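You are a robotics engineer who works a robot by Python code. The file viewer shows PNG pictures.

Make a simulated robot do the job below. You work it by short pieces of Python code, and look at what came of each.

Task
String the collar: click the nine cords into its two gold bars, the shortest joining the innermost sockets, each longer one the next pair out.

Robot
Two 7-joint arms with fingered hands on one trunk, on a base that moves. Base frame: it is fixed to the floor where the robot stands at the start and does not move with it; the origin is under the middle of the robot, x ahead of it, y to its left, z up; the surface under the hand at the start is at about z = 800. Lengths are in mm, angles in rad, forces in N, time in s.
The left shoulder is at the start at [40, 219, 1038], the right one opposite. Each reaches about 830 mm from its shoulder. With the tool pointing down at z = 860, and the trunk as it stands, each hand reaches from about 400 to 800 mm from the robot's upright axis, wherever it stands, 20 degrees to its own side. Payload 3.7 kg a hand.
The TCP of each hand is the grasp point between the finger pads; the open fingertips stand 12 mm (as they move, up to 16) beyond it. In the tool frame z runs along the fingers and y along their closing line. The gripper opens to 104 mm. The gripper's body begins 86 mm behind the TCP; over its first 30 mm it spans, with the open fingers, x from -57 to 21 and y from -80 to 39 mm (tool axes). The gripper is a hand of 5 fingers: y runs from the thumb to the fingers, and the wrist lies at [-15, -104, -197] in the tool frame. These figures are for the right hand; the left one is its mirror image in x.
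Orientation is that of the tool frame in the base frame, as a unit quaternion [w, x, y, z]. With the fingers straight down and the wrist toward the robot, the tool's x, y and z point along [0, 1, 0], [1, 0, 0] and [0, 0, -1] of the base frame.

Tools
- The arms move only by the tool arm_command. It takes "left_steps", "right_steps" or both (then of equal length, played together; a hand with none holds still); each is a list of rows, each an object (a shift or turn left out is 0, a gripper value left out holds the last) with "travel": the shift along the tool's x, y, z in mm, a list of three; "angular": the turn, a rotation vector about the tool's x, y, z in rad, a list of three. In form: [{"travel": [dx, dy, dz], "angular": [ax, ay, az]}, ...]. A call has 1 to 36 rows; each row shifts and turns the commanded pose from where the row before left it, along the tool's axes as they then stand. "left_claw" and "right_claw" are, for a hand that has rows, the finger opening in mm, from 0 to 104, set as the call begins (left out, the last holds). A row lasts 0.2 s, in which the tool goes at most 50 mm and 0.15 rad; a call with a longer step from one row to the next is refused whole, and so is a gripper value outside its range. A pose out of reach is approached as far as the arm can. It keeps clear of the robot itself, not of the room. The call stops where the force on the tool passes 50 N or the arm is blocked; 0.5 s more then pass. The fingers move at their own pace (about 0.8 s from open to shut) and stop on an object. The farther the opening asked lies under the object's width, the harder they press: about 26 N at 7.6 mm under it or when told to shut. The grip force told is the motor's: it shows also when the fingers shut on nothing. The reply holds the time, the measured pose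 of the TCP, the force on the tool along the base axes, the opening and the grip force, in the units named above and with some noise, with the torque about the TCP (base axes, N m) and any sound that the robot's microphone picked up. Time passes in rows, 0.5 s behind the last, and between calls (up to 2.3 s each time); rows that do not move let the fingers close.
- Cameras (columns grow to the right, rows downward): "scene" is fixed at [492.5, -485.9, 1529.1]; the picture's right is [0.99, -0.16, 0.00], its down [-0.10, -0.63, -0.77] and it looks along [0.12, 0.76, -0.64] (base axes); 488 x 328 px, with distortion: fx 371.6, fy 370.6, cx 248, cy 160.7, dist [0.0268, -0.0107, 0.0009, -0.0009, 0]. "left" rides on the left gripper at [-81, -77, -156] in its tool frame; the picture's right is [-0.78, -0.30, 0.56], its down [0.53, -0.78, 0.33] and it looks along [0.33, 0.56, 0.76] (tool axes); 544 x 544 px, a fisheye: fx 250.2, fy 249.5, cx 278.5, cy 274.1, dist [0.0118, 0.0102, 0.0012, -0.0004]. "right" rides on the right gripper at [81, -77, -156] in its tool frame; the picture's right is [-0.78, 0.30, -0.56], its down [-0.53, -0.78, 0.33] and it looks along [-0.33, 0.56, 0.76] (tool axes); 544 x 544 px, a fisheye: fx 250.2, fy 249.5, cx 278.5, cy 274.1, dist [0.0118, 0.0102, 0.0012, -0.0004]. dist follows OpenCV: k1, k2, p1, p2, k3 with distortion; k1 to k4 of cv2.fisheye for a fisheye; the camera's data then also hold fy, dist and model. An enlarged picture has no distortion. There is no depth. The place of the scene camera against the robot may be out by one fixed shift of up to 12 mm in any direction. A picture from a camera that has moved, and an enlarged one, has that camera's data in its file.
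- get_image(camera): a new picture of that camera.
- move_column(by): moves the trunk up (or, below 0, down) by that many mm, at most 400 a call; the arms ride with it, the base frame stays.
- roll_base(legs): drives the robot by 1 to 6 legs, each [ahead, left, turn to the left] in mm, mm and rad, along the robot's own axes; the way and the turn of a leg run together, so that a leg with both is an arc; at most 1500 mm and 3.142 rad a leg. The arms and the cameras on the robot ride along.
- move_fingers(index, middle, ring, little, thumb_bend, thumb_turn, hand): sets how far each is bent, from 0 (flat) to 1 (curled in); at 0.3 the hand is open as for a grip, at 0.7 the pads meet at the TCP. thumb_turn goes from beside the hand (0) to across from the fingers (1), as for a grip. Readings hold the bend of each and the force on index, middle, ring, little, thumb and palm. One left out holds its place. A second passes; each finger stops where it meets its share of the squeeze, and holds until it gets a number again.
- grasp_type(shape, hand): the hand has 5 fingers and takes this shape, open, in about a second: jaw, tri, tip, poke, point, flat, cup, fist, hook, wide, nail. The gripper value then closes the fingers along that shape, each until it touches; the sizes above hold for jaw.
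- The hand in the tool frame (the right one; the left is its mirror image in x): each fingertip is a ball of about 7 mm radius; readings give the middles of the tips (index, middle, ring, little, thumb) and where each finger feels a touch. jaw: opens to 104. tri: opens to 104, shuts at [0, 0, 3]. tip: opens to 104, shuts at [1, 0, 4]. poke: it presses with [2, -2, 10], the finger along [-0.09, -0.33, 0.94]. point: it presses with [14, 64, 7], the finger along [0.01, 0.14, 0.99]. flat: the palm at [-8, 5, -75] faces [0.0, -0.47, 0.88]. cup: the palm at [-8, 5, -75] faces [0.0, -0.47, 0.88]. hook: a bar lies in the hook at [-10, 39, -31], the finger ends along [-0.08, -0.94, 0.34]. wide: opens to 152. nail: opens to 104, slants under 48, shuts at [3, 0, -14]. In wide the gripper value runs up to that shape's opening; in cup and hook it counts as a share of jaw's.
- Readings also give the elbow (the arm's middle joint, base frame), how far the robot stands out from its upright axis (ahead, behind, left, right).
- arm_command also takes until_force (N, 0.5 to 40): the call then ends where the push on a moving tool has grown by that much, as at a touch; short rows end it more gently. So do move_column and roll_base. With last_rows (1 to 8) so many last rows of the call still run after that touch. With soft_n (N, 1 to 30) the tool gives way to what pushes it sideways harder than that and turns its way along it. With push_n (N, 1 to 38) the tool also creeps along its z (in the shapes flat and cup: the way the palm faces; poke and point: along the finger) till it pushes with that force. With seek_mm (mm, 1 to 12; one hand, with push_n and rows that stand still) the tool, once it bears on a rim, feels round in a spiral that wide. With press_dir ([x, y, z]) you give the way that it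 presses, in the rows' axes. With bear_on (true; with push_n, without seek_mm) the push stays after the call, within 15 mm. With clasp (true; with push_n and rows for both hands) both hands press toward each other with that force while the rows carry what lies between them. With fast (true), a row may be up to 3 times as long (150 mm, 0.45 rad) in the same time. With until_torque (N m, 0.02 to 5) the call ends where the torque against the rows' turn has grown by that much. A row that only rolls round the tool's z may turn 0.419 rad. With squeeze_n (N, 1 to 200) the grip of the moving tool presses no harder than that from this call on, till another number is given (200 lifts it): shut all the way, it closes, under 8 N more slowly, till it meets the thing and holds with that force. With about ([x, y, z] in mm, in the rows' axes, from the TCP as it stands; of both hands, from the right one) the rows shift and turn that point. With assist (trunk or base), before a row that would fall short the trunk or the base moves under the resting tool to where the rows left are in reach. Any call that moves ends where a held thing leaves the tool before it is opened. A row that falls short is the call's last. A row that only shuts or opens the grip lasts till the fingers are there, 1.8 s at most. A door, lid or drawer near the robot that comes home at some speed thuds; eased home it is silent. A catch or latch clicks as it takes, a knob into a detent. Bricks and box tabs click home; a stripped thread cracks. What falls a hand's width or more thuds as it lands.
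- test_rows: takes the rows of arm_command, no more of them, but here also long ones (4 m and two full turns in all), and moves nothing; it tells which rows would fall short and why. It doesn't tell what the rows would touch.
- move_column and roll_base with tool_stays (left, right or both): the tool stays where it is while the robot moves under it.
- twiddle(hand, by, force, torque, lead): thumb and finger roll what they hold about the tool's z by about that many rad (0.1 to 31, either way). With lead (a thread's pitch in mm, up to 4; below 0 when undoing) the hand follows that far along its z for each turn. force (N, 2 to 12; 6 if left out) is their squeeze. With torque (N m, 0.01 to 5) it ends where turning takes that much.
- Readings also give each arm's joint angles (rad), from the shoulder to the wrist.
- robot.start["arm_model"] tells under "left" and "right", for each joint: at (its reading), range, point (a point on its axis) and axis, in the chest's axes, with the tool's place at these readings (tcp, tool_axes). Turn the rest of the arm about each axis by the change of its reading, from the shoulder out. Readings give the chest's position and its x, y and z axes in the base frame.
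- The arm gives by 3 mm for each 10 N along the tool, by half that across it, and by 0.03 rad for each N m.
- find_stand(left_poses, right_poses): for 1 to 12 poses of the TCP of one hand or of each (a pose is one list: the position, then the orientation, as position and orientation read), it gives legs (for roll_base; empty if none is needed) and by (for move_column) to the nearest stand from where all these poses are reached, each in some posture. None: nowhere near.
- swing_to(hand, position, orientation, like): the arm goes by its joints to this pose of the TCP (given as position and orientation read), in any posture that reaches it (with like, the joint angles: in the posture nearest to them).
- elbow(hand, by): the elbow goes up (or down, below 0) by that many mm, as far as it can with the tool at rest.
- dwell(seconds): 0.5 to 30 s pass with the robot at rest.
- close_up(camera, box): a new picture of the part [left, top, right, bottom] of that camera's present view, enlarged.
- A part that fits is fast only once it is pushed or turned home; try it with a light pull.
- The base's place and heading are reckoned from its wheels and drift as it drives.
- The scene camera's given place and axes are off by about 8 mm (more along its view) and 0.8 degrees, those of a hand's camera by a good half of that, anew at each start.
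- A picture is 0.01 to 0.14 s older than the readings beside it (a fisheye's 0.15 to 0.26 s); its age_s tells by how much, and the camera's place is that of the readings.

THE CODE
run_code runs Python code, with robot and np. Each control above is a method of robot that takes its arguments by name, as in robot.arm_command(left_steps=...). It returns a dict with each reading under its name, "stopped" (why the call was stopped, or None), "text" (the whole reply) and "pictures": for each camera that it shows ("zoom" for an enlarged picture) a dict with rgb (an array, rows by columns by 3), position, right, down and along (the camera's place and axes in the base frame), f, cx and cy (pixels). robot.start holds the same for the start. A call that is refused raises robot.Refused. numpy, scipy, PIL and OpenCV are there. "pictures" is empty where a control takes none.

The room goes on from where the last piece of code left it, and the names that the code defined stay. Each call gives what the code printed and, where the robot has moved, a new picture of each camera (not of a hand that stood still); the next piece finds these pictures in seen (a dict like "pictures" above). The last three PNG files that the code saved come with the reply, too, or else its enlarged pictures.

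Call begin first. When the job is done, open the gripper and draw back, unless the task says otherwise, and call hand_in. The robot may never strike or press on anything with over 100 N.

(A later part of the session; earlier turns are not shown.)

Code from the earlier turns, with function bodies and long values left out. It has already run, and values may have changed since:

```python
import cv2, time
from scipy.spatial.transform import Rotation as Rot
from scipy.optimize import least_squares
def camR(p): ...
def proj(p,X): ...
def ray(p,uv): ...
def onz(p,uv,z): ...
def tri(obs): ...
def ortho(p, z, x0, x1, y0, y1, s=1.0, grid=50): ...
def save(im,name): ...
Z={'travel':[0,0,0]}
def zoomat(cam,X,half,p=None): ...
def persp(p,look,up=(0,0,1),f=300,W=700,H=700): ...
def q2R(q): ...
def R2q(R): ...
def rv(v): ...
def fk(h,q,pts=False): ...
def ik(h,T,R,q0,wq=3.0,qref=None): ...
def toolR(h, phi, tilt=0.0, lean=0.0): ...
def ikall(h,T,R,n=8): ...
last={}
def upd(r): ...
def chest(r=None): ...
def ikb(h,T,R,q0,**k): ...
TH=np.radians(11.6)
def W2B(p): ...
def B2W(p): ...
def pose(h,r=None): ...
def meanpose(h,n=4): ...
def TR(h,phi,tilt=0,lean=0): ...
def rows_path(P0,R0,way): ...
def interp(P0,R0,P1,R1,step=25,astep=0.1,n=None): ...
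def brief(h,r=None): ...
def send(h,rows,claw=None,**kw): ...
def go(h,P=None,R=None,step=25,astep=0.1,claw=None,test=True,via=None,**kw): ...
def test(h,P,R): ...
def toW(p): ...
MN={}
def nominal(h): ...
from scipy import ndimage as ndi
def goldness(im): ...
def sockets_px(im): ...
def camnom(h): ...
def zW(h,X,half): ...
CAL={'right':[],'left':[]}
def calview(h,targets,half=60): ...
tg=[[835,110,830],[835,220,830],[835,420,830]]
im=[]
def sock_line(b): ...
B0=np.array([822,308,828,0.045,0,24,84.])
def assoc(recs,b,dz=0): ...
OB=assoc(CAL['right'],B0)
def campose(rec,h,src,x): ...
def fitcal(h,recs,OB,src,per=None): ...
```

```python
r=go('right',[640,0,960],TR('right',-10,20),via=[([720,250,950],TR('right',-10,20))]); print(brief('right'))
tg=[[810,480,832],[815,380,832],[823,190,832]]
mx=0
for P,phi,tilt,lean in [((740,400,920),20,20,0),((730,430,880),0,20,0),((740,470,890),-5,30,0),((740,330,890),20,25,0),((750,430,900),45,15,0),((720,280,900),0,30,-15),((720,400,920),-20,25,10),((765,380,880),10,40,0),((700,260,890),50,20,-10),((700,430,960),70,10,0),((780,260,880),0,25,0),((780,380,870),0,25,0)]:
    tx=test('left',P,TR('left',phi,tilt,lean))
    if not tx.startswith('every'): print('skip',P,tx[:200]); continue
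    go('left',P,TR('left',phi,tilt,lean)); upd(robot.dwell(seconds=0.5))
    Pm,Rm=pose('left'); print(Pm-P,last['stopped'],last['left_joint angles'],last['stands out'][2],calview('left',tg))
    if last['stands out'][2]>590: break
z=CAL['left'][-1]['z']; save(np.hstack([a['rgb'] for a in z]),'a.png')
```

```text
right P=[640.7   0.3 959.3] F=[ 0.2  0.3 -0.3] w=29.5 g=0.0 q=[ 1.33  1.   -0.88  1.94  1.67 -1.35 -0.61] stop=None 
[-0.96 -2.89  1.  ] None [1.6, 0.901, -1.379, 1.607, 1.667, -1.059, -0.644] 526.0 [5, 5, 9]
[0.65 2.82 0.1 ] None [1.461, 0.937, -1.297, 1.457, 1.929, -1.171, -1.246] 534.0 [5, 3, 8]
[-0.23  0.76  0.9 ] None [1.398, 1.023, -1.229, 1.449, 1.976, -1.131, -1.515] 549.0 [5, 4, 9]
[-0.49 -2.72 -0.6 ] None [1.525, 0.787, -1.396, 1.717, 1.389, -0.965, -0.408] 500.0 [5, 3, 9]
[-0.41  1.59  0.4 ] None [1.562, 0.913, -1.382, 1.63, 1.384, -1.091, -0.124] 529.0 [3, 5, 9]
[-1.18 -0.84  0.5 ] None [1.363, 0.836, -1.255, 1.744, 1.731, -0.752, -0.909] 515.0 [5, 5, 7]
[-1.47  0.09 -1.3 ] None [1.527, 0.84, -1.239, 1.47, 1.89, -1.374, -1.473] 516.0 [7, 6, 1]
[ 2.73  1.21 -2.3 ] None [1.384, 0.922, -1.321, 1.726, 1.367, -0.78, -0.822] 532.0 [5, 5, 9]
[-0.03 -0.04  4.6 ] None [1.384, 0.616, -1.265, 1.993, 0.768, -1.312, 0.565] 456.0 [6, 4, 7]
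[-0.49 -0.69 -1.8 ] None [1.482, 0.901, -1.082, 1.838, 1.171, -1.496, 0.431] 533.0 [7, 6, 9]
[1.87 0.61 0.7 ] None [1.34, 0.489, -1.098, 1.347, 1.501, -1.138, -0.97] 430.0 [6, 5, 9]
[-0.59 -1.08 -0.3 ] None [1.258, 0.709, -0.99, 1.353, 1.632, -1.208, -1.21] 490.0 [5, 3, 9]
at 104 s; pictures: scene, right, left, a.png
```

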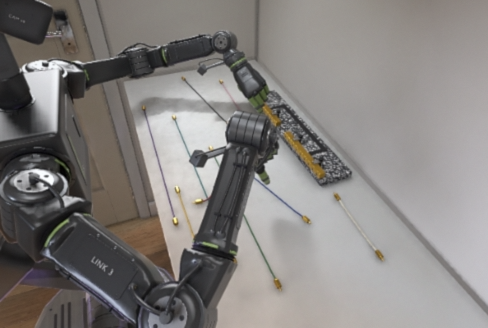

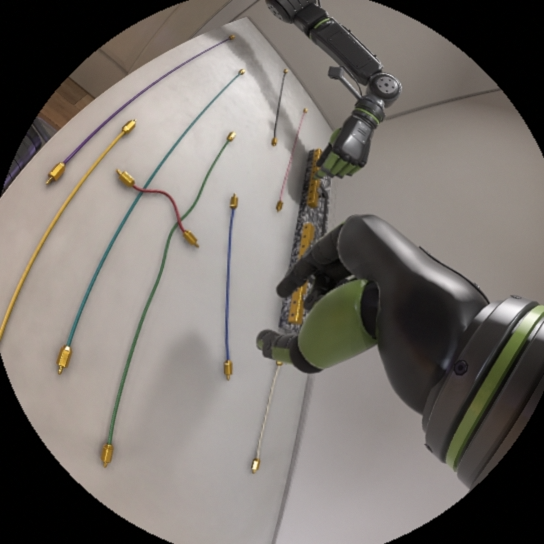

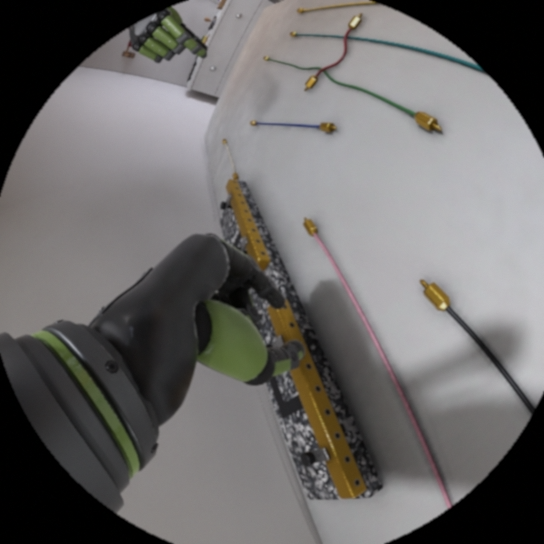

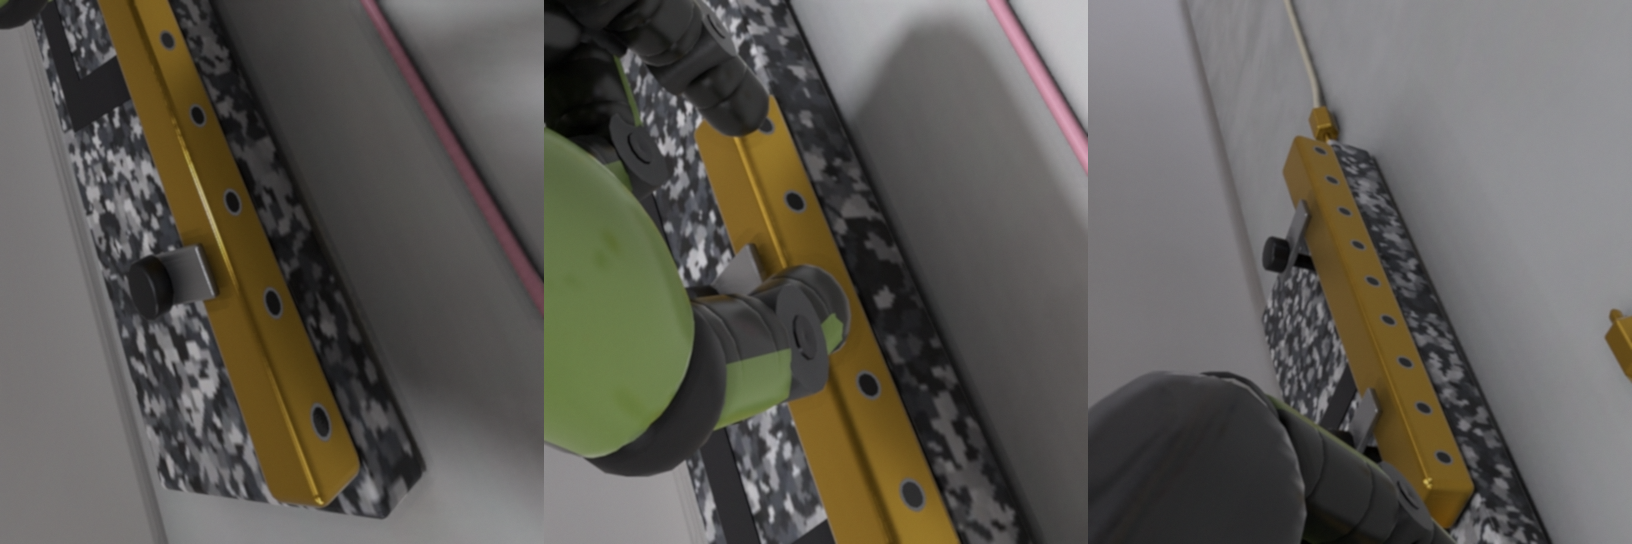

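```python
for rec in CAL['left']:
    pts=np.array([onz(z,d[:2],832) for z in rec['z'] for d in z['det']]); pts=pts[np.argsort(pts[:,1])]
    print(' '.join(f"({a:.0f},{b:.0f})" for a,b,c in pts))
B1=np.array([817.4,298,832,0.044,0,23,80.])
OBL=assoc(CAL['left'],B1)
for src in('cam','tcp'):
    s=fitcal('left',CAL['left'],OBL,src,(1,0.003,src=='tcp')); print(src,s.x[:3],s.x[3:6]*1000,np.round(s.x[6:13],4).tolist(),s.fun.std())
    print(s.x[13:].reshape(-1,6).std(0)*[1,1,1,1e3,1e3,1e3])
```

```text
(823,88) (822,110) (820,132) (819,154) (818,176) (817,199) (816,221) (815,243) (814,265) (810,343) (809,365) (808,387) (806,410) (805,432) (805,432) (804,454) (803,477) (802,499) (801,522)
(824,91) (823,113) (822,134) (821,156) (820,178) (819,200) (818,222) (817,244) (812,343) (810,388) (809,410) (809,410) (807,455) (806,477) (805,500) (804,522)
(824,96) (823,118) (822,139) (821,161) (820,183) (818,205) (818,226) (816,248) (816,248) (815,270) (815,270) (808,413) (808,413) (807,435) (807,435) (805,479) (804,502) (803,524)
(822,87) (821,109) (820,131) (818,153) (817,175) (816,197) (815,219) (814,241) (813,264) (807,386) (806,408) (805,431) (805,431) (804,453) (803,476) (802,498) (801,521)
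(826,84) (825,106) (824,129) (822,151) (821,174) (820,196) (819,219) (818,241) (816,263) (812,341) (810,364) (809,386) (808,409) (807,431) (807,431) (806,454) (802,521)
(820,89) (819,111) (818,132) (817,154) (816,176) (815,198) (814,220) (808,340) (807,363) (806,385) (806,385) (805,407) (805,407) (805,429) (804,429) (804,451) (802,474)
(815,343) (815,343) (813,388) (813,388) (812,410) (812,410) (810,433) (810,433) (809,455) (809,455) (808,478) (808,478) (807,501) (805,523)
(829,83) (827,106) (826,128) (825,151) (823,173) (822,196) (821,218) (820,241) (818,263) (814,341) (812,364) (811,386) (810,408) (809,431) (809,431) (808,453) (806,476) (805,498) (804,521)
(820,104) (819,127) (818,149) (816,172) (815,194) (814,216) (813,239) (803,405) (803,405) (802,428) (802,428) (801,450) (801,450) (799,472) (799,472) (798,495) (797,517)
(823,83) (822,105) (821,128) (820,150) (818,173) (817,196) (816,218) (815,241) (813,263) (809,342) (808,364) (807,386) (807,387) (805,409) (805,409) (804,431) (804,432) (803,454) (803,454) (802,476) (800,499) (799,521)
(823,86) (822,108) (821,130) (820,152) (819,174) (818,196) (817,218) (816,240) (815,262) (811,340) (811,340) (810,362) (810,362) (809,384) (809,384) (808,407) (808,407) (807,429) (807,429) (806,452)
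(825,90) (824,112) (823,133) (822,155) (821,177) (820,199) (819,221) (817,243) (816,265) (811,365) (809,409) (808,432) (808,432) (807,454) (806,476) (805,499) (804,521)
cam [-57.26  21.72  96.03] [-16.76   9.12  36.43] [700.4835, 401.5366, 986.2779, 0.0268, 0.0228, 0.5615, 1.8914] 0.9549675315360368
[25.05 64.95 25.43  0.44  0.25  1.02]
tcp [-64.4   15.83  90.63] [-8.8  15.6  62.69] [698.1635, 400.3213, 996.5368, 0.0049, 0.0411, 0.5451, 1.8339] 0.9570178450375184
[24.88 65.02 26.05  5.3   4.71  2.69]
at 104 s; pictures: none, as the robot has not moved
```

```python
def assoc2(recs,b):
    O=[]
    for k,rec in enumerate(recs):
        pts=[(onz(z,d[:2],b[2]),(d[0]-z['cx'])/z['f'],(d[1]-z['cy'])/z['f']) for z in rec['z'] for d in z['det']]
        t=np.array([p[0][1] for p in pts]); best=None
        s=np.r_[-(40+23*np.arange(8,-1,-1)),40+23*np.arange(9)]
        for sc in np.arange(0.95,1.05,0.004):
            for o in np.arange(-12,13,1.):
                e=np.abs(t[:,None]-(b[1]+o+sc*s)[None]); c=np.minimum(e.min(1),6).sum()
                if best is None or c<best[0]: best=(c,e.argmin(1),e.min(1))
        for p,i,e in zip(pts,best[1],best[2]):
            if e<4: O.append((k,i,p[1],p[2]))
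    return np.array(O)
OBL=assoc2(CAL['left'],np.array([817,304,832])); B0=B1
for src in('cam','tcp'):
    s=fitcal('left',CAL['left'],OBL,src,(1,0.003,src=='tcp')); print(src,s.x[:3],s.x[3:6]*1000,np.round(s.x[6:13],4).tolist(),s.fun.std())
    print(s.x[13:].reshape(-1,6).std(0)*[1,1,1,1e3,1e3,1e3])
OBS={'right':OB,'left':OBL}
def jointfit():
    recs=[(h,k,rec) for h in('right','left') for k,rec in enumerate(CAL[h])]
    def f(x):
        S=sock_line(np.r_[x[:4],0,23,80]); out=[]; j=4+24
        for h,k,rec in recs:
            o=OBS[h][OBS[h][:,0]==k]; b=4+(0 if h=='right' else 12)
            c1,M1=campose(rec,h,'cam',x[b:b+6]); c2,M2=campose(rec,h,'tcp',x[b+6:b+12])
            e=x[j:j+6]; j+=6; c=c1+e[:3]; M=rv(e[3:])@M1
            w=Rot.from_matrix(M@M2.T).as_rotvec()
            out+= [e[:3]/0.6,e[3:]/0.0015,(c-c2-np.cross(w,c2-rec['P']))/0.6,w/0.0015]
            Xc=(S[o[:,1].astype(int)]-c)@M
            out.append(((Xc[:,:2]/Xc[:,2:]-o[:,2:])*Xc[:,2:]).ravel()/0.06)
        return np.concatenate(out)
    x0=np.r_[B1[:4],np.zeros(24+6*len(recs))]
    return least_squares(f,x0,x_scale='jac',loss='soft_l1',f_scale=3)
s=jointfit(); JX=s.x; print(np.round(JX[:4],4).tolist(),s.fun.std()); print(JX[4:28].reshape(4,6)*[1,1,1,1e3,1e3,1e3])
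cov=np.linalg.inv(s.jac.T@s.jac); sd=np.sqrt(np.diag(cov)); print(sd[:4],sd[4:28].reshape(4,6)*[1,1,1,1e3,1e3,1e3])
```

```text
cam [-1.35 -0.92 -4.11] [11.81 -7.05  9.2 ] [815.0138, 297.8939, 833.8741, 0.0417, 0.0013, 22.8636, 79.5161] 0.03948635601145441
[0.38 0.44 0.48 0.83 0.8  0.98]
tcp [-0.91 -3.16 -2.12] [11.34 -7.53  5.27] [818.1619, 297.1995, 830.8727, 0.0445, 0.0005, 23.0932, 80.3154] 0.04113246781806696
[0.73 0.51 0.62 0.96 0.66 1.25]
[817.0818, 297.61, 832.3571, 0.0435] 0.7460113895817568
[[-1.    6.12  3.05 -1.87  2.55 -2.25]
 [-2.15  4.33  2.27 -3.47  2.7  -3.97]
 [-1.18 -0.43 -3.59 11.27 -7.09  6.82]
 [-1.15 -3.   -2.57 12.34 -8.81  6.  ]]
[0.25 0.23 0.64 0.  ] [[0.56 0.37 0.49 0.95 0.8  0.79]
 [0.57 0.38 0.49 0.96 0.81 0.81]
 [0.56 0.37 0.49 0.95 0.77 0.81]
 [0.56 0.38 0.49 0.95 0.78 0.82]]
at 104 s; pictures: none, as the robot has not moved
```

```python
O_base=W2B(JX[:3]); TH=TH+JX[3]; RW=rv([0,0,TH]); O=B2W(O_base); print(np.degrees(TH),O)
SOCK=sock_line(np.r_[O,0,0,23,80])
XC={'right':(JX[4:10],JX[10:16]),'left':(JX[16:22],JX[22:28])}
MT={}
for h in XC:
    M=Rot.from_matrix(MN[h][1]).as_matrix(); x=XC[h][1]; MT[h]=(MN[h][0]+M@x[:3],M@rv(x[3:])); print(h,MT[h][0])
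def fix(h,p):
    # p in table frame as reported -> calibrated camera, with the tool pose that goes with it
    P,R=pose(h); x=XC[h][0]; M=Rot.from_matrix(camR(p).T).as_matrix()
    c1=p['position']+M@x[:3]; M1=M@rv(x[3:]); c2=P+R@MT[h][0]; M2=R@MT[h][1]
    M=Rot.from_matrix(np.array([M1,M2])).mean().as_matrix(); c=(c1+c2)/2
    q=dict(p); q['position']=c; q['right'],q['down'],q['along']=M.T
    q['R']=M@MT[h][1].T; q['P']=c-q['R']@MT[h][0]; q['hand']=h
    return q
def camcal(h):
    P,R=pose(h); p=dict(robot.start['pictures'][h]); p['position']=P+R@MT[h][0]
    p['right'],p['down'],p['along']=(R@MT[h][1]).T; return p
def Zm(h,X,half=45): return fix(h,toW(zoomat(h,X,half,camcal(h))))
def Im(h): return fix(h,toW(robot.get_image(camera=h)['pictures'][h]))
def gridim(im,step=50):
    im=im.copy()
    for x in range(0,im.shape[1],step): cv2.line(im,(x,0),(x,6),(255,0,0),1); cv2.putText(im,str(x),(x+2,16),0,0.35,(255,0,0),1)
    for y in range(0,im.shape[0],step): cv2.line(im,(0,y),(6,y),(255,0,0),1); cv2.putText(im,str(y),(8,y+4),0,0.35,(255,0,0),1)
    return im
upd(robot.dwell(seconds=0.5))
pl=Im('left'); pr=Im('right')
X=tri([(pl,(310,227)),(pr,(281,206))]); print('pink',X)
Xb=tri([(pl,(328,128)),(pr,(234,201))]); print('blue',Xb)
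Xg=tri([(pl,(428,122)),(pr,(231,136))]); print('green',Xg)
save(ortho(pr,811,400,950,-200,750,1.0),'a.png')
save(ortho(pl,811,400,950,-200,750,1.0),'b.png')
```

```text
14.08973576300882 [829.24 261.83 832.36]
right [  78.27  -80.47 -150.64]
left [ -82.7   -77.92 -160.59]
pink (array([767.92, 239.41, 808.86]), array([1.29, 1.29]))
blue (array([667.17, 169.2 , 806.69]), array([0.83, 0.83]))
green (array([610.68, 284.75, 806.36]), array([0.37, 0.37]))
at 105 s; pictures: scene, a.png, b.png
```

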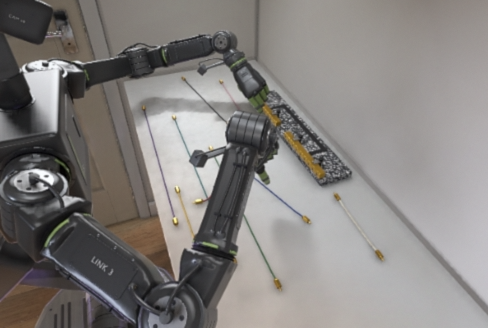

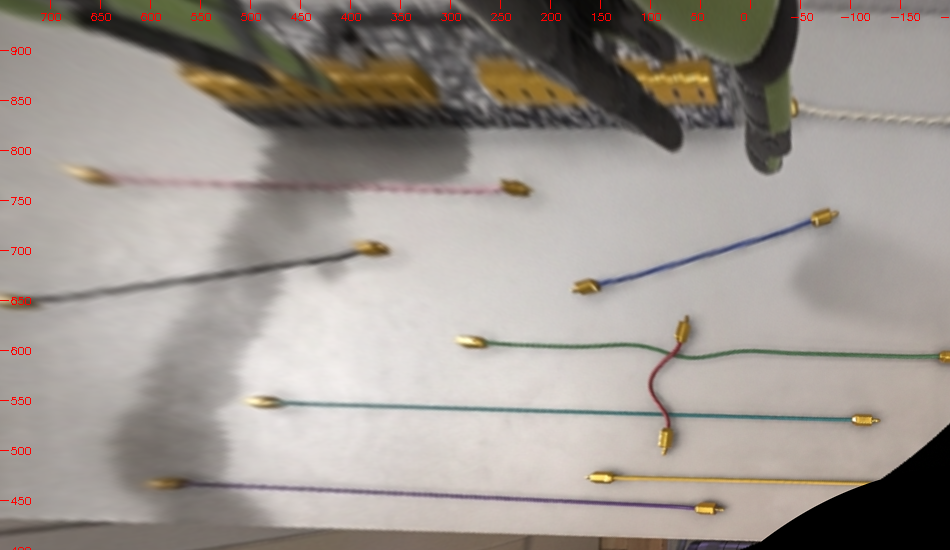

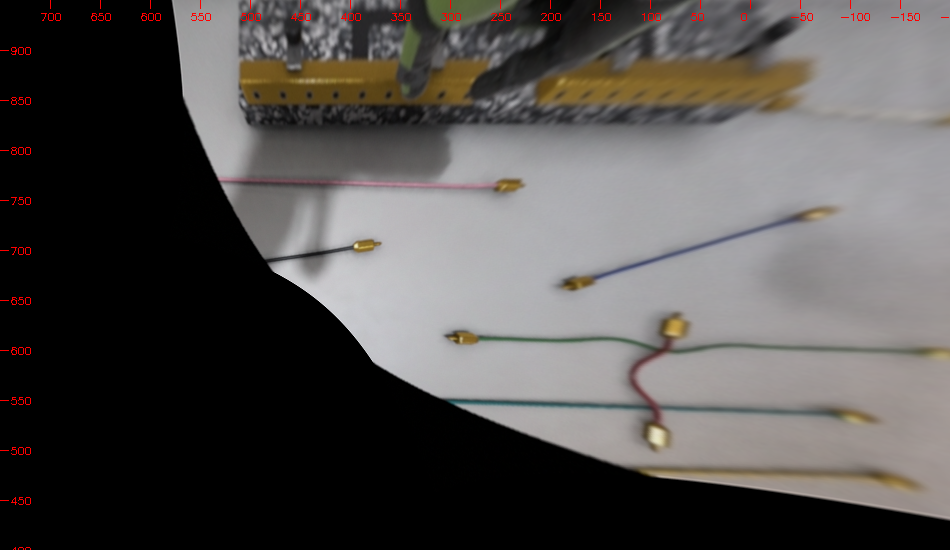

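```python
za=Zm('left',Xg[0],25); zb=Zm('right',Xg[0],20); zc=Zm('left',[705,383,806],28); zd=Zm('right',[622,66,806],25)
save(np.vstack([np.hstack([gridim(za['rgb']),gridim(zb['rgb'])]),np.hstack([gridim(zc['rgb']),gridim(zd['rgb'])])]),'a.png')
save(np.vstack([ortho(za,806,595,630,260,310,12,grid=5),ortho(zc,806,688,723,360,410,12,grid=5)]),'b.png')
```

```text
at 105 s; pictures: a.png, b.png
```

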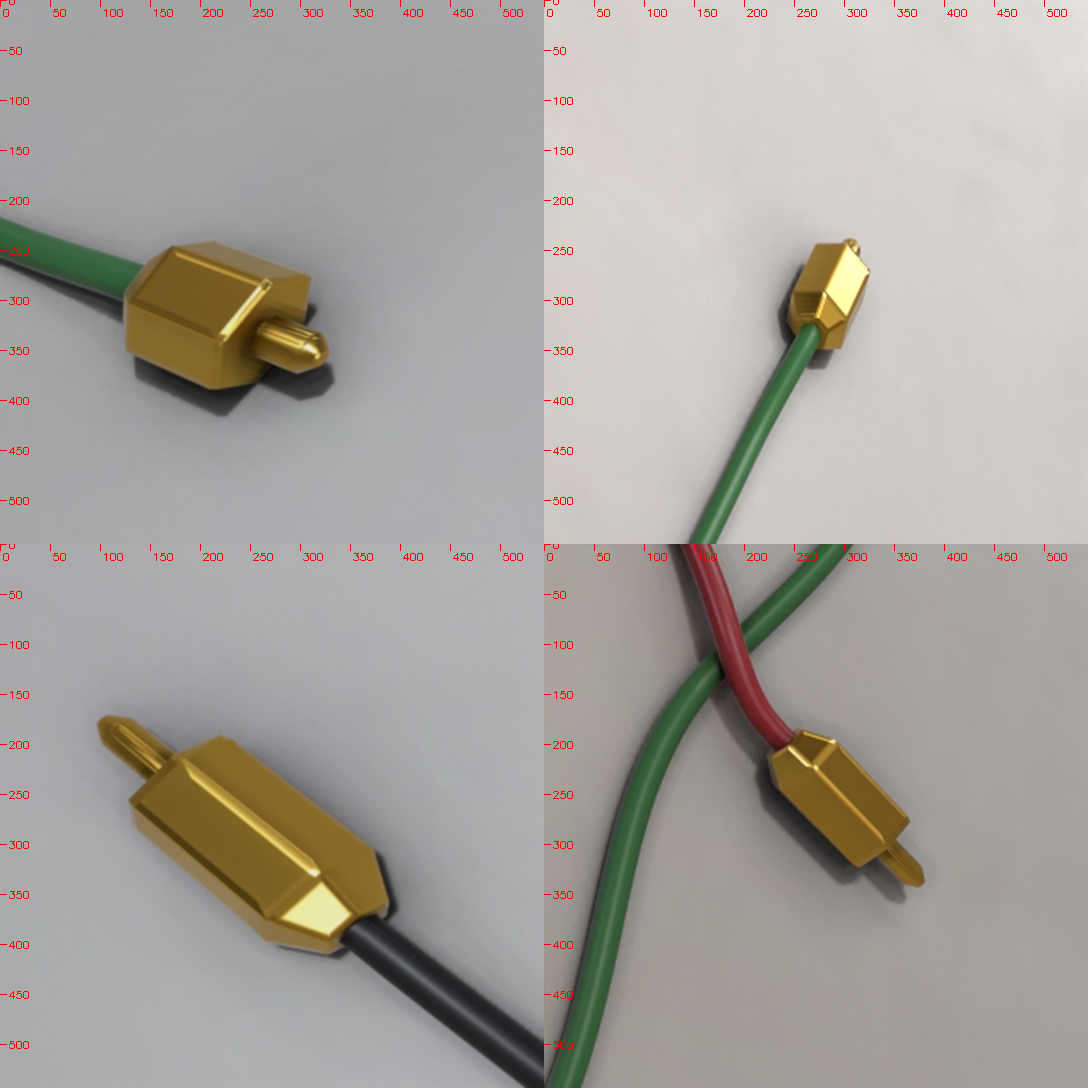

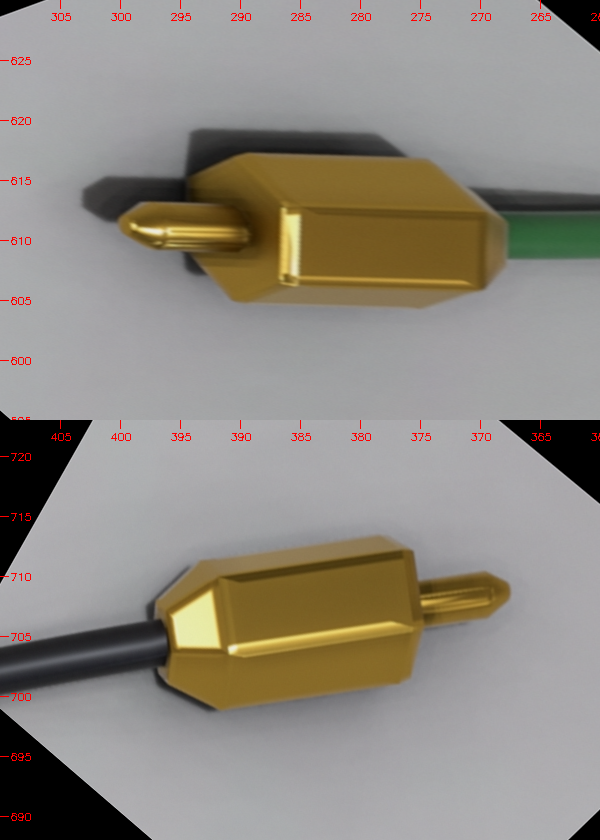

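```python
SH=np.array([6.3,15.5,4.5,3.2,1.8,8.0,10.0])  # corner radius, prism length, taper length, rear radius, pin radius, pin shank, pin total
def plug_pts(sh):
    a=np.arange(6)*np.pi/3; b=np.arange(16)*np.pi/8
    ring=lambda r,x,an:np.stack([np.full(len(an),x),r*np.cos(an),r*np.sin(an)],1)
    a2=np.r_[a-0.045,a+0.045]
    body=np.vstack([ring(sh[0]-0.5,0,a2),ring(sh[0],-0.5,a2),ring(sh[0],-sh[1],a2),ring(sh[3],-sh[1]-sh[2],a2)])
    pin=np.vstack([ring(sh[4],-1,b),ring(sh[4],sh[5],b),ring(0.5,sh[6],b)])
    return body,pin
def plugR(yaw,pitch,roll): return rv([0,0,yaw])@rv([0,-pitch,0])@rv([roll,0,0])
def hull(uv): return uv[cv2.convexHull(uv.astype(np.float32),returnPoints=False,clockwise=False)[:,0]]
def sdpoly(H,q):
    e=np.roll(H,-1,0)-H; L=np.linalg.norm(e,axis=1); k=L>1e-6; H=H[k]; e=e[k]; L=L[k]
    n=np.stack([e[:,1],-e[:,0]],1)/L[:,None]
    if ((H.mean(0)-H)*n).sum()>0: n=-n
    return ((q[:,None,:]-H[None])*n[None]).sum(-1).max(1)
def plug_polys(z,x,sh=None):
    b,p=plug_pts(SH if sh is None else sh); R=plugR(*x[3:6])
    return hull(proj(z,x[:3]+b@R.T)),hull(proj(z,x[:3]+p@R.T))
def goldmask(im):
    f=ndi.gaussian_filter(im.astype(float),(0.7,0.7,0)); r,g,b=f[...,0],f[...,1],f[...,2]
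    return ((r-b)/(r+10)>0.27)&(r>g*0.99)&(g>r*0.58)&(r>45)
def plug_contour(z,X,rad=24,cut=None):
    im=z['rgb']; m=goldmask(im); uv=proj(z,X); sc=z['f']/((X-z['position'])@z['along'])
    if cut is not None: m&=cut
    m=ndi.binary_opening(m,iterations=1); m=ndi.binary_closing(m,iterations=2); m=ndi.binary_fill_holes(m)
    lab,n=ndi.label(m); pts=[]; free=[]
    f=ndi.gaussian_filter(im.astype(float),(0.8,0.8,0))
    for i in range(1,n+1):
        yy,xx=np.nonzero(lab==i)
        if len(yy)<2*sc*sc or np.hypot(xx-uv[0],yy-uv[1]).min()>rad*sc*0.5: continue
        mm=ndi.gaussian_filter((lab==i).astype(float),1.5); gy,gx=np.gradient(mm)
        c=max(cv2.findContours((lab==i).astype(np.uint8),cv2.RETR_EXTERNAL,cv2.CHAIN_APPROX_NONE)[0],key=len)[::2,0]
        nr=-np.stack([gx[c[:,1],c[:,0]],gy[c[:,1],c[:,0]]],1); nr/=np.linalg.norm(nr,axis=1)[:,None]+1e-9
        ss=np.arange(-4,4.01,0.5); Q=c[:,None,:]+ss[None,:,None]*nr[:,None,:]
        col=np.stack([ndi.map_coordinates(f[...,k],[Q[...,1],Q[...,0]],order=1,mode='nearest') for k in range(3)],-1)
        ch=col[...,0]-col[...,2]; a,b=ch[:,:2].mean(1),ch[:,-2:].mean(1)
        w=np.clip((ch-b[:,None])/(a-b+1e-6)[:,None],0,1); off=-4.25+0.5*w.sum(1)
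        q=c+np.clip(off,-2,2)[:,None]*nr; o=col[:,-1]
        fr=((o.max(1)-o.min(1))<0.2*o.max(1)+4)&(o.mean(1)>78)&(a-b>20)
        ok=(np.hypot(*(q-uv).T)<rad*sc)&(c.min(1)>3)&(c[:,0]<im.shape[1]-4)&(c[:,1]<im.shape[0]-4)
        pts.append(q[ok]); free.append(fr[ok])
    if not pts: return np.zeros((0,2)),np.zeros(0,bool),sc
    return np.vstack(pts),np.concatenate(free),sc
def plug_res(views,x,sh=None):
    out=[]
    for z,(q,fr,sc) in views:
        if len(q)==0: continue
        B,Pn=plug_polys(z,x,sh); d=np.minimum(sdpoly(B,q),sdpoly(Pn,q))/sc
        out.append(np.where(fr,d,np.maximum(d,0)))
    return np.concatenate(out)
def plug_fit(views,x0,sig,rolls=(0,0.5),extra=None,fs=0.12):
    best=None; x0=np.array(x0,float); sig=np.array(sig,float)
    for r0 in rolls:
        xs=x0.copy(); xs[5]+=r0
        def f(x):
            e=[plug_res(views,x),(x-x0)/sig*0.3]
            if extra is not None: e.append(extra(x))
            return np.concatenate(e)
        s=least_squares(f,xs,x_scale=[1,1,1,.1,.1,.2],loss='soft_l1',f_scale=0.6,max_nfev=40)
        s=least_squares(f,s.x,x_scale=[1,1,1,.1,.1,.2],loss='cauchy',f_scale=fs,max_nfev=40)
        if best is None or s.cost<best.cost: best=s
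    return best.x,np.median(np.abs(plug_res(views,best.x)[np.concatenate([v[1][1] for v in views])]))
def draw_plug(z,x,cont=None,im=None):
    im=(z['rgb'] if im is None else im).copy()
    for H in plug_polys(z,x): cv2.polylines(im,[np.round(H*16).astype(np.int32)],True,(0,255,255),1,cv2.LINE_AA,4)
    if cont is not None:
        for q,f in zip(cont[0][::2],cont[1][::2]): cv2.circle(im,(int(round(q[0])),int(round(q[1]))),1,(255,0,0) if f else (0,0,255),-1)
    return im
sets=[([za,zb],[611,290,806,np.pi/2,0,0]),([zc],[708,376,806,-1.45,0,0]),([zd],[632,66,806,-0.3,0,0])]
V=[];Xs=[]
for zs,x0 in sets:
    v=[(z,plug_contour(z,np.array(x0[:3])-6*plugR(*x0[3:])[:,0])) for z in zs]
    x,e=plug_fit(v,x0,[9,9,0.3,1,.05,1]); V.append(v); Xs.append(x); print(x,e)
def f(p):
    out=[]
    for i,v in enumerate(V):
        x=p[7+6*i:13+6*i]
        for j,vv in enumerate(v):
            xx=x.copy()
            if j==1: xx[:3]+=p[25:28]
            out.append(plug_res([vv],xx,p[:7]))
        out.append([(x[2]-806)*0.5,x[4]*5])
    out.append(p[25:28]*0.3)
    return np.concatenate(out)
s=least_squares(f,np.r_[SH,np.concatenate(Xs),0,0,0],loss='cauchy',f_scale=0.12,x_scale='jac'); print(s.x[:7],s.x[7:25].reshape(3,6),s.x[25:])
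SH=s.x[:7]; Xs=s.x[7:25].reshape(3,6)
ims=[draw_plug(z,x,c) for v,x in zip(V,Xs) for z,c in v]
save(np.vstack([np.hstack(ims[:2]),np.hstack(ims[2:])]),'a.png')
```

```text
[611.43 291.19 806.54   1.53  -0.01  -0.  ] 0.12632122817433786
[706.51 378.01 808.72  -1.39  -0.11  -0.16] 0.03166368687725188
[629.69  67.94 806.    -0.21  -0.1    0.02] 0.030273414073942243
[ 6.07 15.91  4.02  3.41  1.88  7.13  9.17] [[611.58 292.25 807.9    1.54   0.01   0.02]
 [707.04 377.06 807.15  -1.42  -0.01   0.02]
 [630.1   67.83 806.06  -0.27  -0.02  -0.03]] [-0.11  0.22 -2.09]
at 105 s; pictures: a.png
```

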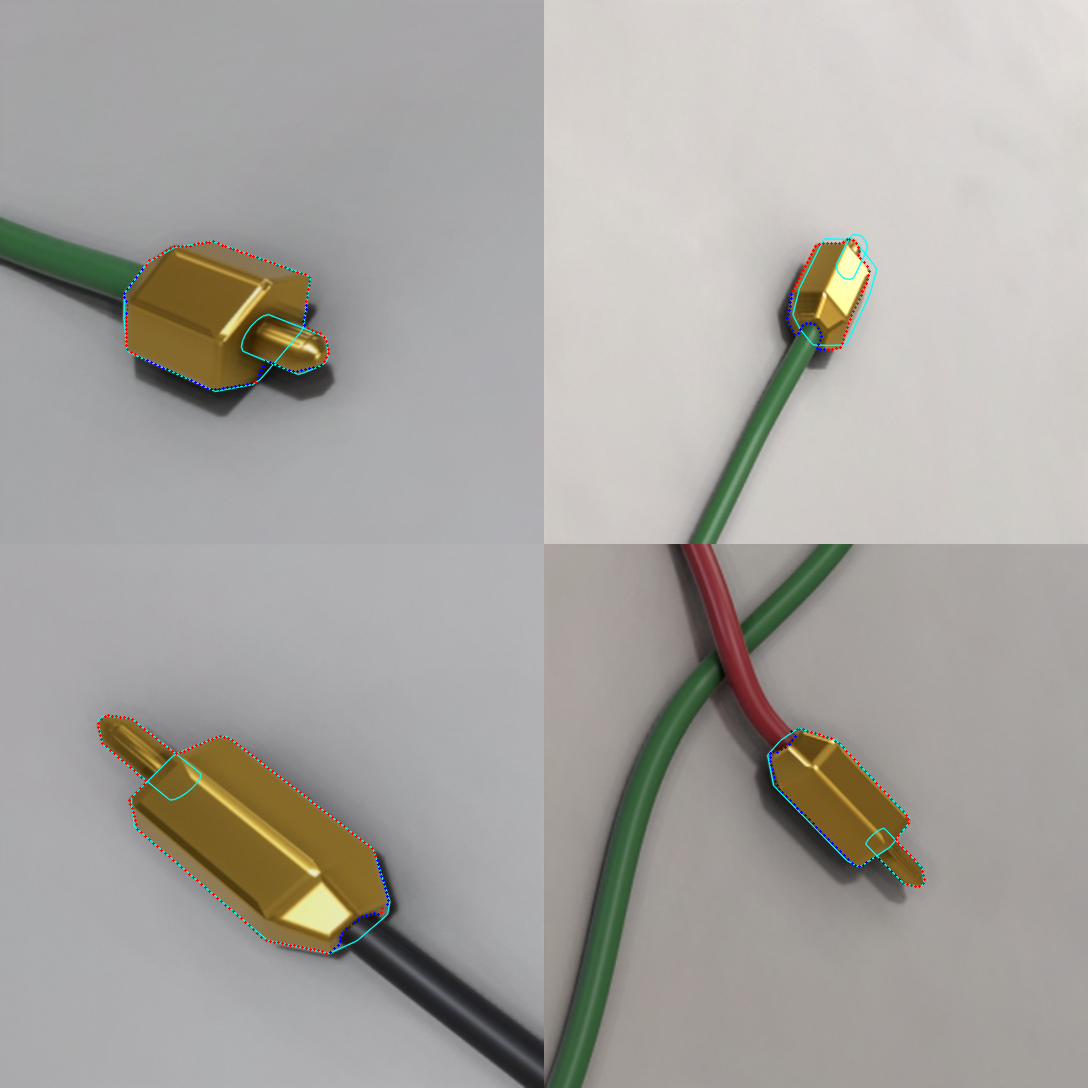

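```python
ZT=800.5
MID={'right':np.array([0.7,-0.5,3.6]),'left':np.array([-0.7,-0.5,3.6])}
def pdir(x): return plugR(*x[3:6])[:,0]
def see_table_plug(h,x0,half=28,show=None,zs=1.0):
    x0=np.array(x0,float); C=x0[:3]-6*pdir(x0); z=Zm(h,C,half); v=[(z,plug_contour(z,C,rad=26))]
    x,e=plug_fit(v,np.r_[x0[:2],ZT+5.5,x0[3],0,0],[9,9,zs*0.3,1,.02,1])
    if show: save(draw_plug(z,x,v[0][1]),show)
    return x,e,z
def grip_pose(h,x,tilt=20,back=10.5,rev=False,zc=None,lean=0):
    phi=np.degrees(x[3])+(180 if rev else 0); R=TR(h,phi,tilt,lean)
    G=x[:3]-back*pdir(x); G[2]=ZT+7.8 if zc is None else zc
    return G-R@MID[h],R
xk=Xs[1].copy()
P,R=grip_pose('left',xk,tilt=10,rev=True)
print(P,test('left',P+[0,0,45],R))
r=go('left',P+[0,0,45],R,via=[([750,350,900],pose('left')[1])],claw=28); upd(robot.dwell(seconds=0.5)); print(brief('left'),r['stands out'])
xk,e,z=see_table_plug('left',xk,show='a.png'); print(xk,e)
```

```text
[705.93 387.57 811.97] every row is in reach
left fingertips at the last pose, as now bent (base frame): [[611.0, 557.0, 853.0], [587.0, 548.0, 905.0], [579.0, 560.0, 915.0], [574.0, 569.0, 924.0], [569.0, 541.0, 854.0]]
left P=[706.1 389.7 856.5] F=[-0.6  0.9 -0.3] w=27.8 g=0.0 q=[ 1.23  0.76 -1.09  1.93  0.74 -1.77  1.05] stop=None  [567.0, 406.0, 499.0, 554.0]
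[704.44 373.21 811.97  -1.4   -0.01  -0.11] 0.07256763066629165
at 110 s; pictures: scene, left, a.png
```

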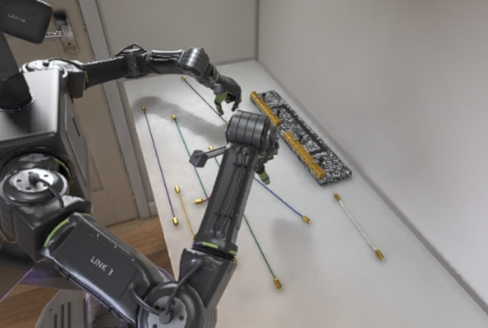

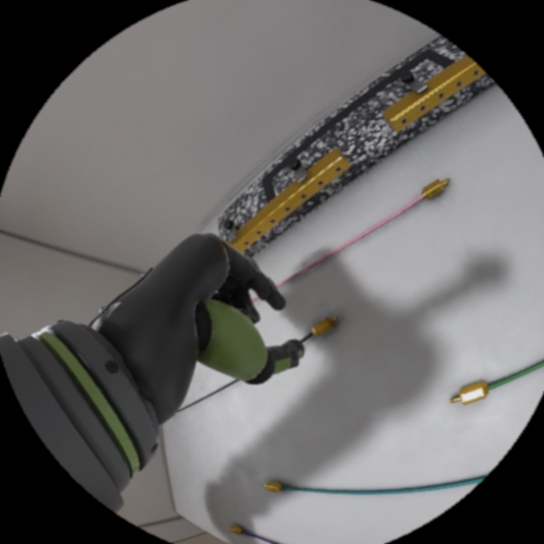

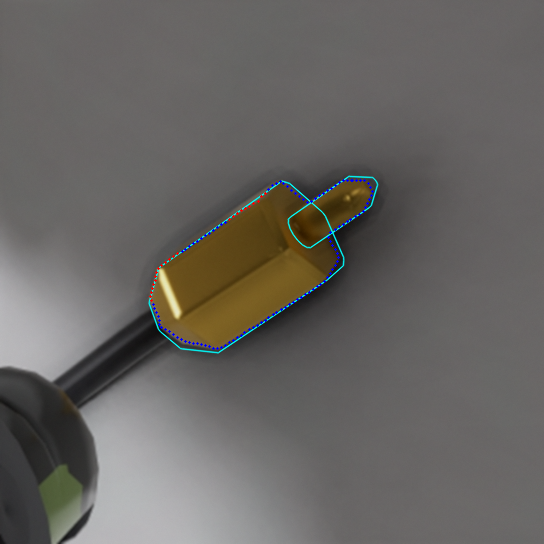

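```python
def plug_contour(z,X,rad=24,cut=None,thr=25,occ=None):
    im=z['rgb']; m=goldmask(im); uv=proj(z,X); sc=z['f']/((X-z['position'])@z['along'])
    if cut is not None: m&=cut
    m=ndi.binary_opening(m,iterations=1); m=ndi.binary_closing(m,iterations=2); m=ndi.binary_fill_holes(m)
    lab,n=ndi.label(m); pts=[]; free=[]
    f=ndi.gaussian_filter(im.astype(float),(0.8,0.8,0))
    for i in range(1,n+1):
        yy,xx=np.nonzero(lab==i)
        if len(yy)<2*sc*sc or np.hypot(xx-uv[0],yy-uv[1]).min()>rad*sc*0.5: continue
        mm=ndi.gaussian_filter((lab==i).astype(float),1.5); gy,gx=np.gradient(mm)
        c=max(cv2.findContours((lab==i).astype(np.uint8),cv2.RETR_EXTERNAL,cv2.CHAIN_APPROX_NONE)[0],key=len)[::2,0]
        nr=-np.stack([gx[c[:,1],c[:,0]],gy[c[:,1],c[:,0]]],1); nr/=np.linalg.norm(nr,axis=1)[:,None]+1e-9
        ss=np.arange(-5,5.01,0.5); Q=c[:,None,:]+ss[None,:,None]*nr[:,None,:]
        col=np.stack([ndi.map_coordinates(f[...,k],[Q[...,1],Q[...,0]],order=1,mode='nearest') for k in range(3)],-1)
        ch=col[...,0]-col[...,2]; a,b=ch[:,:2].mean(1),ch[:,-2:].mean(1)
        w=np.clip((ch-b[:,None])/(a-b+1e-6)[:,None],0,1); off=-5.25+0.5*w.sum(1)
        q=c+np.clip(off,-2.5,2.5)[:,None]*nr; o=col[:,-1]
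        fr=((o.max(1)-o.min(1))<0.2*o.max(1)+5)&(o.mean(1)>thr)&(a-b>15)
        if occ is not None: fr&=~occ(q)
        ok=(np.hypot(*(q-uv).T)<rad*sc)&(c.min(1)>3)&(c[:,0]<im.shape[1]-4)&(c[:,1]<im.shape[0]-4)
        pts.append(q[ok]); free.append(fr[ok])
    if not pts: return np.zeros((0,2)),np.zeros(0,bool),sc
    return np.vstack(pts),np.concatenate(free),sc
def goldmask(im):
    f=ndi.gaussian_filter(im.astype(float),(0.7,0.7,0)); r,g,b=f[...,0],f[...,1],f[...,2]
    return ((r-b)/(r+10)>0.27)&(r>g*0.99)&(g>r*0.58)&(r>32)
xk,e,z=see_table_plug('left',Xs[1],show='a.png'); print(xk,e)
P,R=grip_pose('left',xk,tilt=10,rev=True)
def rel(h,z,P,R):
    # target for go(): corrects for the difference between the reading and the picture's own pose
    P0,R0=pose(h); D=R0@z['R'].T; return P0+D@(P-z['P']),D@R
Pt,Rt=rel('left',z,P,R)
r=go('left',Pt+[0,0,8],Rt,step=12); print(brief('left'))
xk,e,z=see_table_plug('left',xk,show='b.png'); print(xk,e, z['R'].T@(xk[:3]-10.5*pdir(xk)-z['P']))
```

```text
[706.31 376.91 806.01  -1.42   0.02   0.97] 0.09260792297541694
left P=[707.1 385.8 820.4] F=[-0.5 -1.1  0.1] w=27.8 g=0.1 q=[ 1.17  0.76 -1.12  1.92  0.68 -1.72  1.07] stop=None 
[705.51 374.04 809.17  -1.44   0.06  -0.04] 0.07609038870267723 [-3.27 -2.22 11.38]
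at 111 s; pictures: scene, left, a.png, b.png
```

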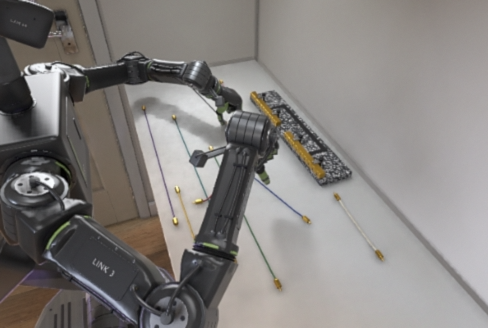

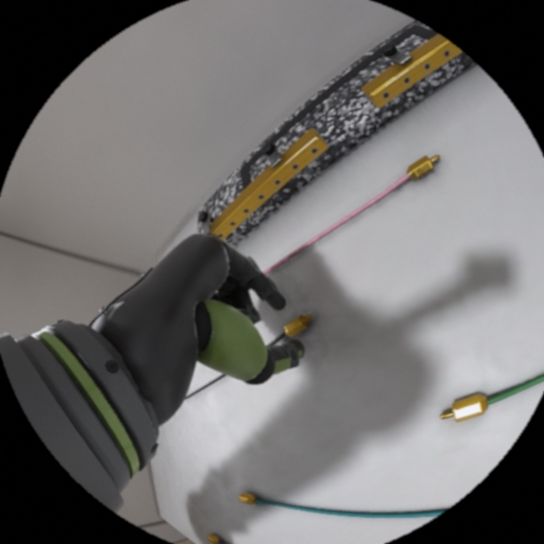

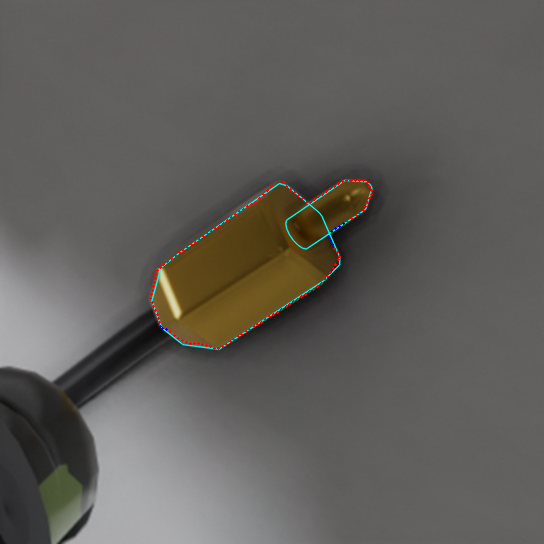

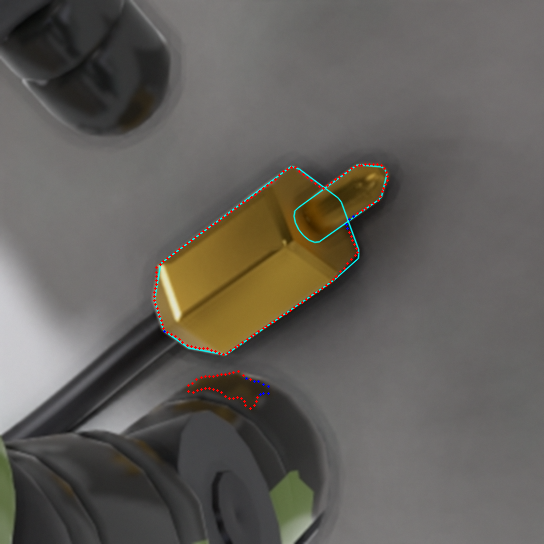

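```python
def goldmask(im):
    f=ndi.gaussian_filter(im.astype(float),(0.7,0.7,0)); r,g,b=f[...,0],f[...,1],f[...,2]
    m=((r-b)/(r+10)>0.27)&(r>g*0.99)&(g>r*0.58)&(r>32)
    m=ndi.binary_opening(m,iterations=1)
    lab,n=ndi.label(m); strong=ndi.binary_erosion(((r-b)/(r+10)>0.5)&(r>70)&m,iterations=2)
    keep=np.unique(lab[strong]); return np.isin(lab,keep[keep>0])
def see_table_plug(h,x0,half=28,show=None,zs=0.01):
    x0=np.array(x0,float); C=x0[:3]-6*pdir(x0); z=Zm(h,C,half); v=[(z,plug_contour(z,C,rad=26))]
    x,e=plug_fit(v,np.r_[x0[:2],ZT+5.5,x0[3],0,0],[9,9,zs,1,.002,1])
    if show: save(draw_plug(z,x,v[0][1]),show)
    return x,e,z
xk,e,z=see_table_plug('left',xk,show='b.png'); print(xk,e, z['R'].T@(xk[:3]-10.5*pdir(xk)-z['P']))
P,R=grip_pose('left',xk,tilt=10,rev=True); Pt,Rt=rel('left',z,P,R); print(Pt)
r=go('left',Pt+[0,0,4],Rt,step=5); print(brief('left'))
r=go('left',pose('left')[0]-[0,0,9],step=1.0,until_force=2); print(brief('left')); print(r['text'])
z=Zm('left',pose('left')[0],35); save(z['rgb'],'a.png')
```

```text
[706.74 376.18 806.    -1.43   0.02  -0.01] 0.056611310764367075 [-1.83 -0.87 14.44]
[706.6  386.46 812.01]
left P=[705.9 387.4 816.9] F=[-0.1 -0.1 -0.5] w=27.8 g=0.0 q=[ 1.16  0.76 -1.12  1.93  0.68 -1.71  1.07] stop=None 
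left P=[707.6 387.9 813. ] F=[-0.5 -0.8  1.1] w=27.8 g=0.0 q=[ 1.15  0.77 -1.12  1.93  0.67 -1.7   1.07] stop=stopped in row 6 (left hand): the force on the tool changed by as much as was asked; the commanded pose now lies on the row's line, as far along as the tool got 
t: 113.2
left_position: [591.9, 548.5, 813.0]
left_orientation: [-0.072, 0.551, 0.83, 0.048]
left_contact_force: [-0.3, -0.9, 1.1]
left_ft_torque: [0.02, -0.04, 0.06]
left_width: 27.8
left_finger_force: 0.0
left_shape: tip
left_bend: [0.59, 0.93, 0.95, 0.96, 0.59, 1.0]
left_finger forces: [0.7, 0.0, 0.0, 0.1, 0.1, 0.0]
left_fingertips: [[-0.2, 21.0, 4.4], [8.5, -3.4, -46.8], [25.2, -7.6, -54.5], [36.2, -7.4, -62.8], [-0.2, -21.0, 3.0]]
left_touch: [[-3.1, 23.5, 12.2], -, -, -, -]
left_joint angles: [1.15, 0.766, -1.121, 1.927, 0.667, -1.702, 1.07]
left_elbow: [299.2, 693.8, 946.3]
right_position: [627.1, 127.3, 958.8]
right_orientation: [0.172, -0.016, 0.985, 0.005]
right_contact_force: [0.7, -0.5, 0.2]
right_ft_torque: [-0.01, -0.02, 0.01]
right_width: 29.5
right_finger_force: 0.0
right_shape: tip
right_bend: [0.58, 0.93, 0.95, 0.96, 0.59, 1.0]
right_finger forces: [0.0, 0.0, 0.0, 0.0, 0.0, 0.0]
right_fingertips: [[0.4, 22.5, 3.9], [-8.2, -3.9, -46.7], [-23.1, -7.1, -55.9], [-37.0, -7.8, -61.0], [-0.2, -22.7, 2.8]]
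right_joint angles: [1.307, 0.983, -0.833, 1.93, 1.66, -1.382, -0.6]
right_elbow: [447.1, -195.5, 998.2]
left joints allow a turn about the tool's z of: [3.665, -2.269]
trunk travel left (down, up): [-274.0, 198.0]
robot x, y, heading: [130.4, 221.4, 0.206]
stands out: [568.0, 410.0, 500.0, 553.0]
chest position: [129.9, 220.8, 1035.3]
chest axes: [[0.9786, 0.2056, -0.0015], [-0.2056, 0.9786, 0.0003], [0.0016, 0.0, 1.0]]
stopped in row 6 (left hand): the force on the tool changed by as much as was asked; the commanded pose now lies on the row's line, as far along as the tool got
at 113 s; pictures: scene, left, b.png, a.png
```

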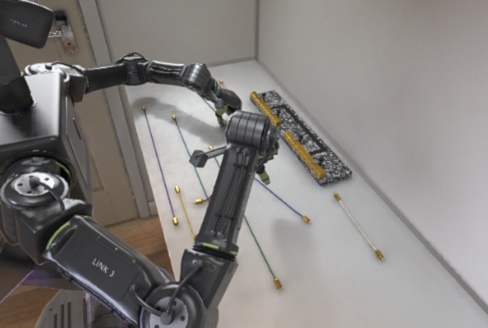

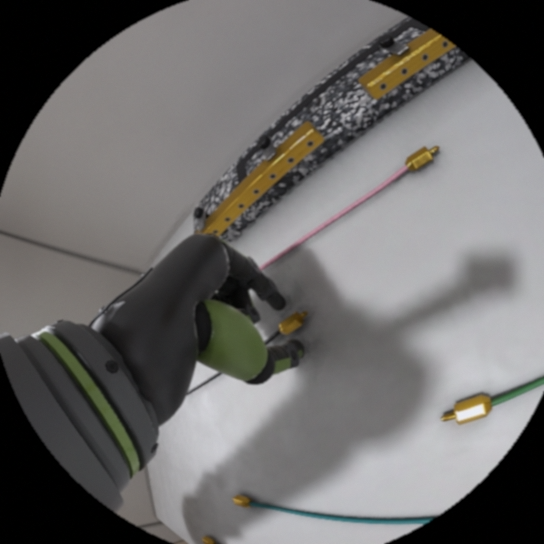

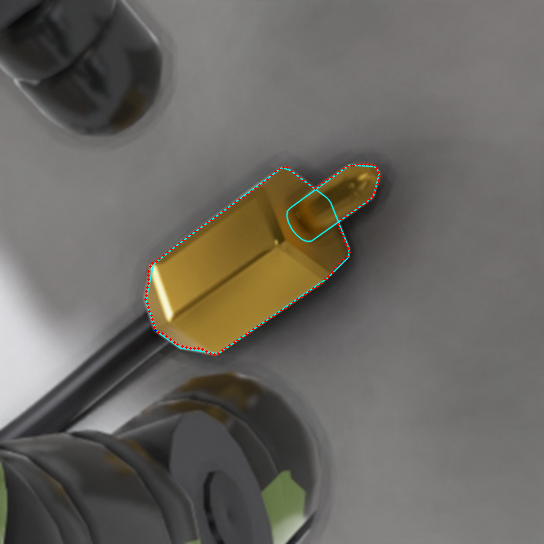

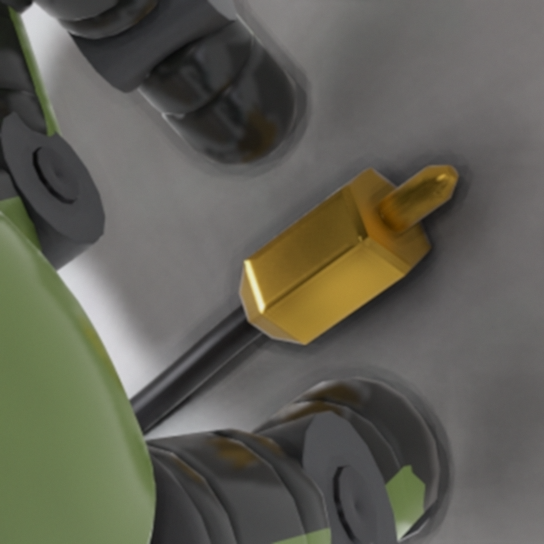

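```python
def fing(h): return f"w={last[h+'_width']} g={last[h+'_finger_force']} ff={last[h+'_finger forces']} tips={last[h+'_fingertips'][0]},{last[h+'_fingertips'][4]} touch={last.get(h+'_touch')}"
r=send('left',[Z]*3,claw=0,squeeze_n=12); print(brief('left')); print(fing('left'))
a=Zm('left',pose('left')[0],35)
r=go('left',pose('left')[0]+[0,0,25],step=5); print(brief('left')); print(fing('left'))
b=Zm('left',pose('left')[0],35); c=Zm('right',pose('left')[0],25)
save(np.hstack([a['rgb'],b['rgb'],c['rgb']]),'a.png')
```

```text
left P=[707.2 388.5 813.3] F=[0.6 0.6 2.1] w=3.5 g=5.6 q=[ 1.15  0.77 -1.12  1.93  0.67 -1.7   1.07] stop=None 
w=3.5 g=5.6 ff=[6.1, 0.1, 0.1, 0.1, 5.3, 0.1] tips=[-0.5, 6.9, 4.6],[0.0, -12.2, 2.8] touch=[[-0.9, 3.4, 6.7], None, None, None, [-1.0, -7.0, 6.0]]
left P=[706.6 387.3 825.7] F=[-0.1  1.3 -0.1] w=0.0 g=11.4 q=[ 1.17  0.76 -1.1   1.93  0.69 -1.73  1.06] stop=stopped in row 4 (left hand): the held thing left the tool; the commanded pose is now the measured one 
w=0.0 g=11.4 ff=[0.1, 0.0, 0.0, 0.0, 0.0, 0.1] tips=[-2.1, 4.8, 4.0],[0.4, -7.8, 2.6] touch=None
at 116 s; pictures: scene, left, a.png
```

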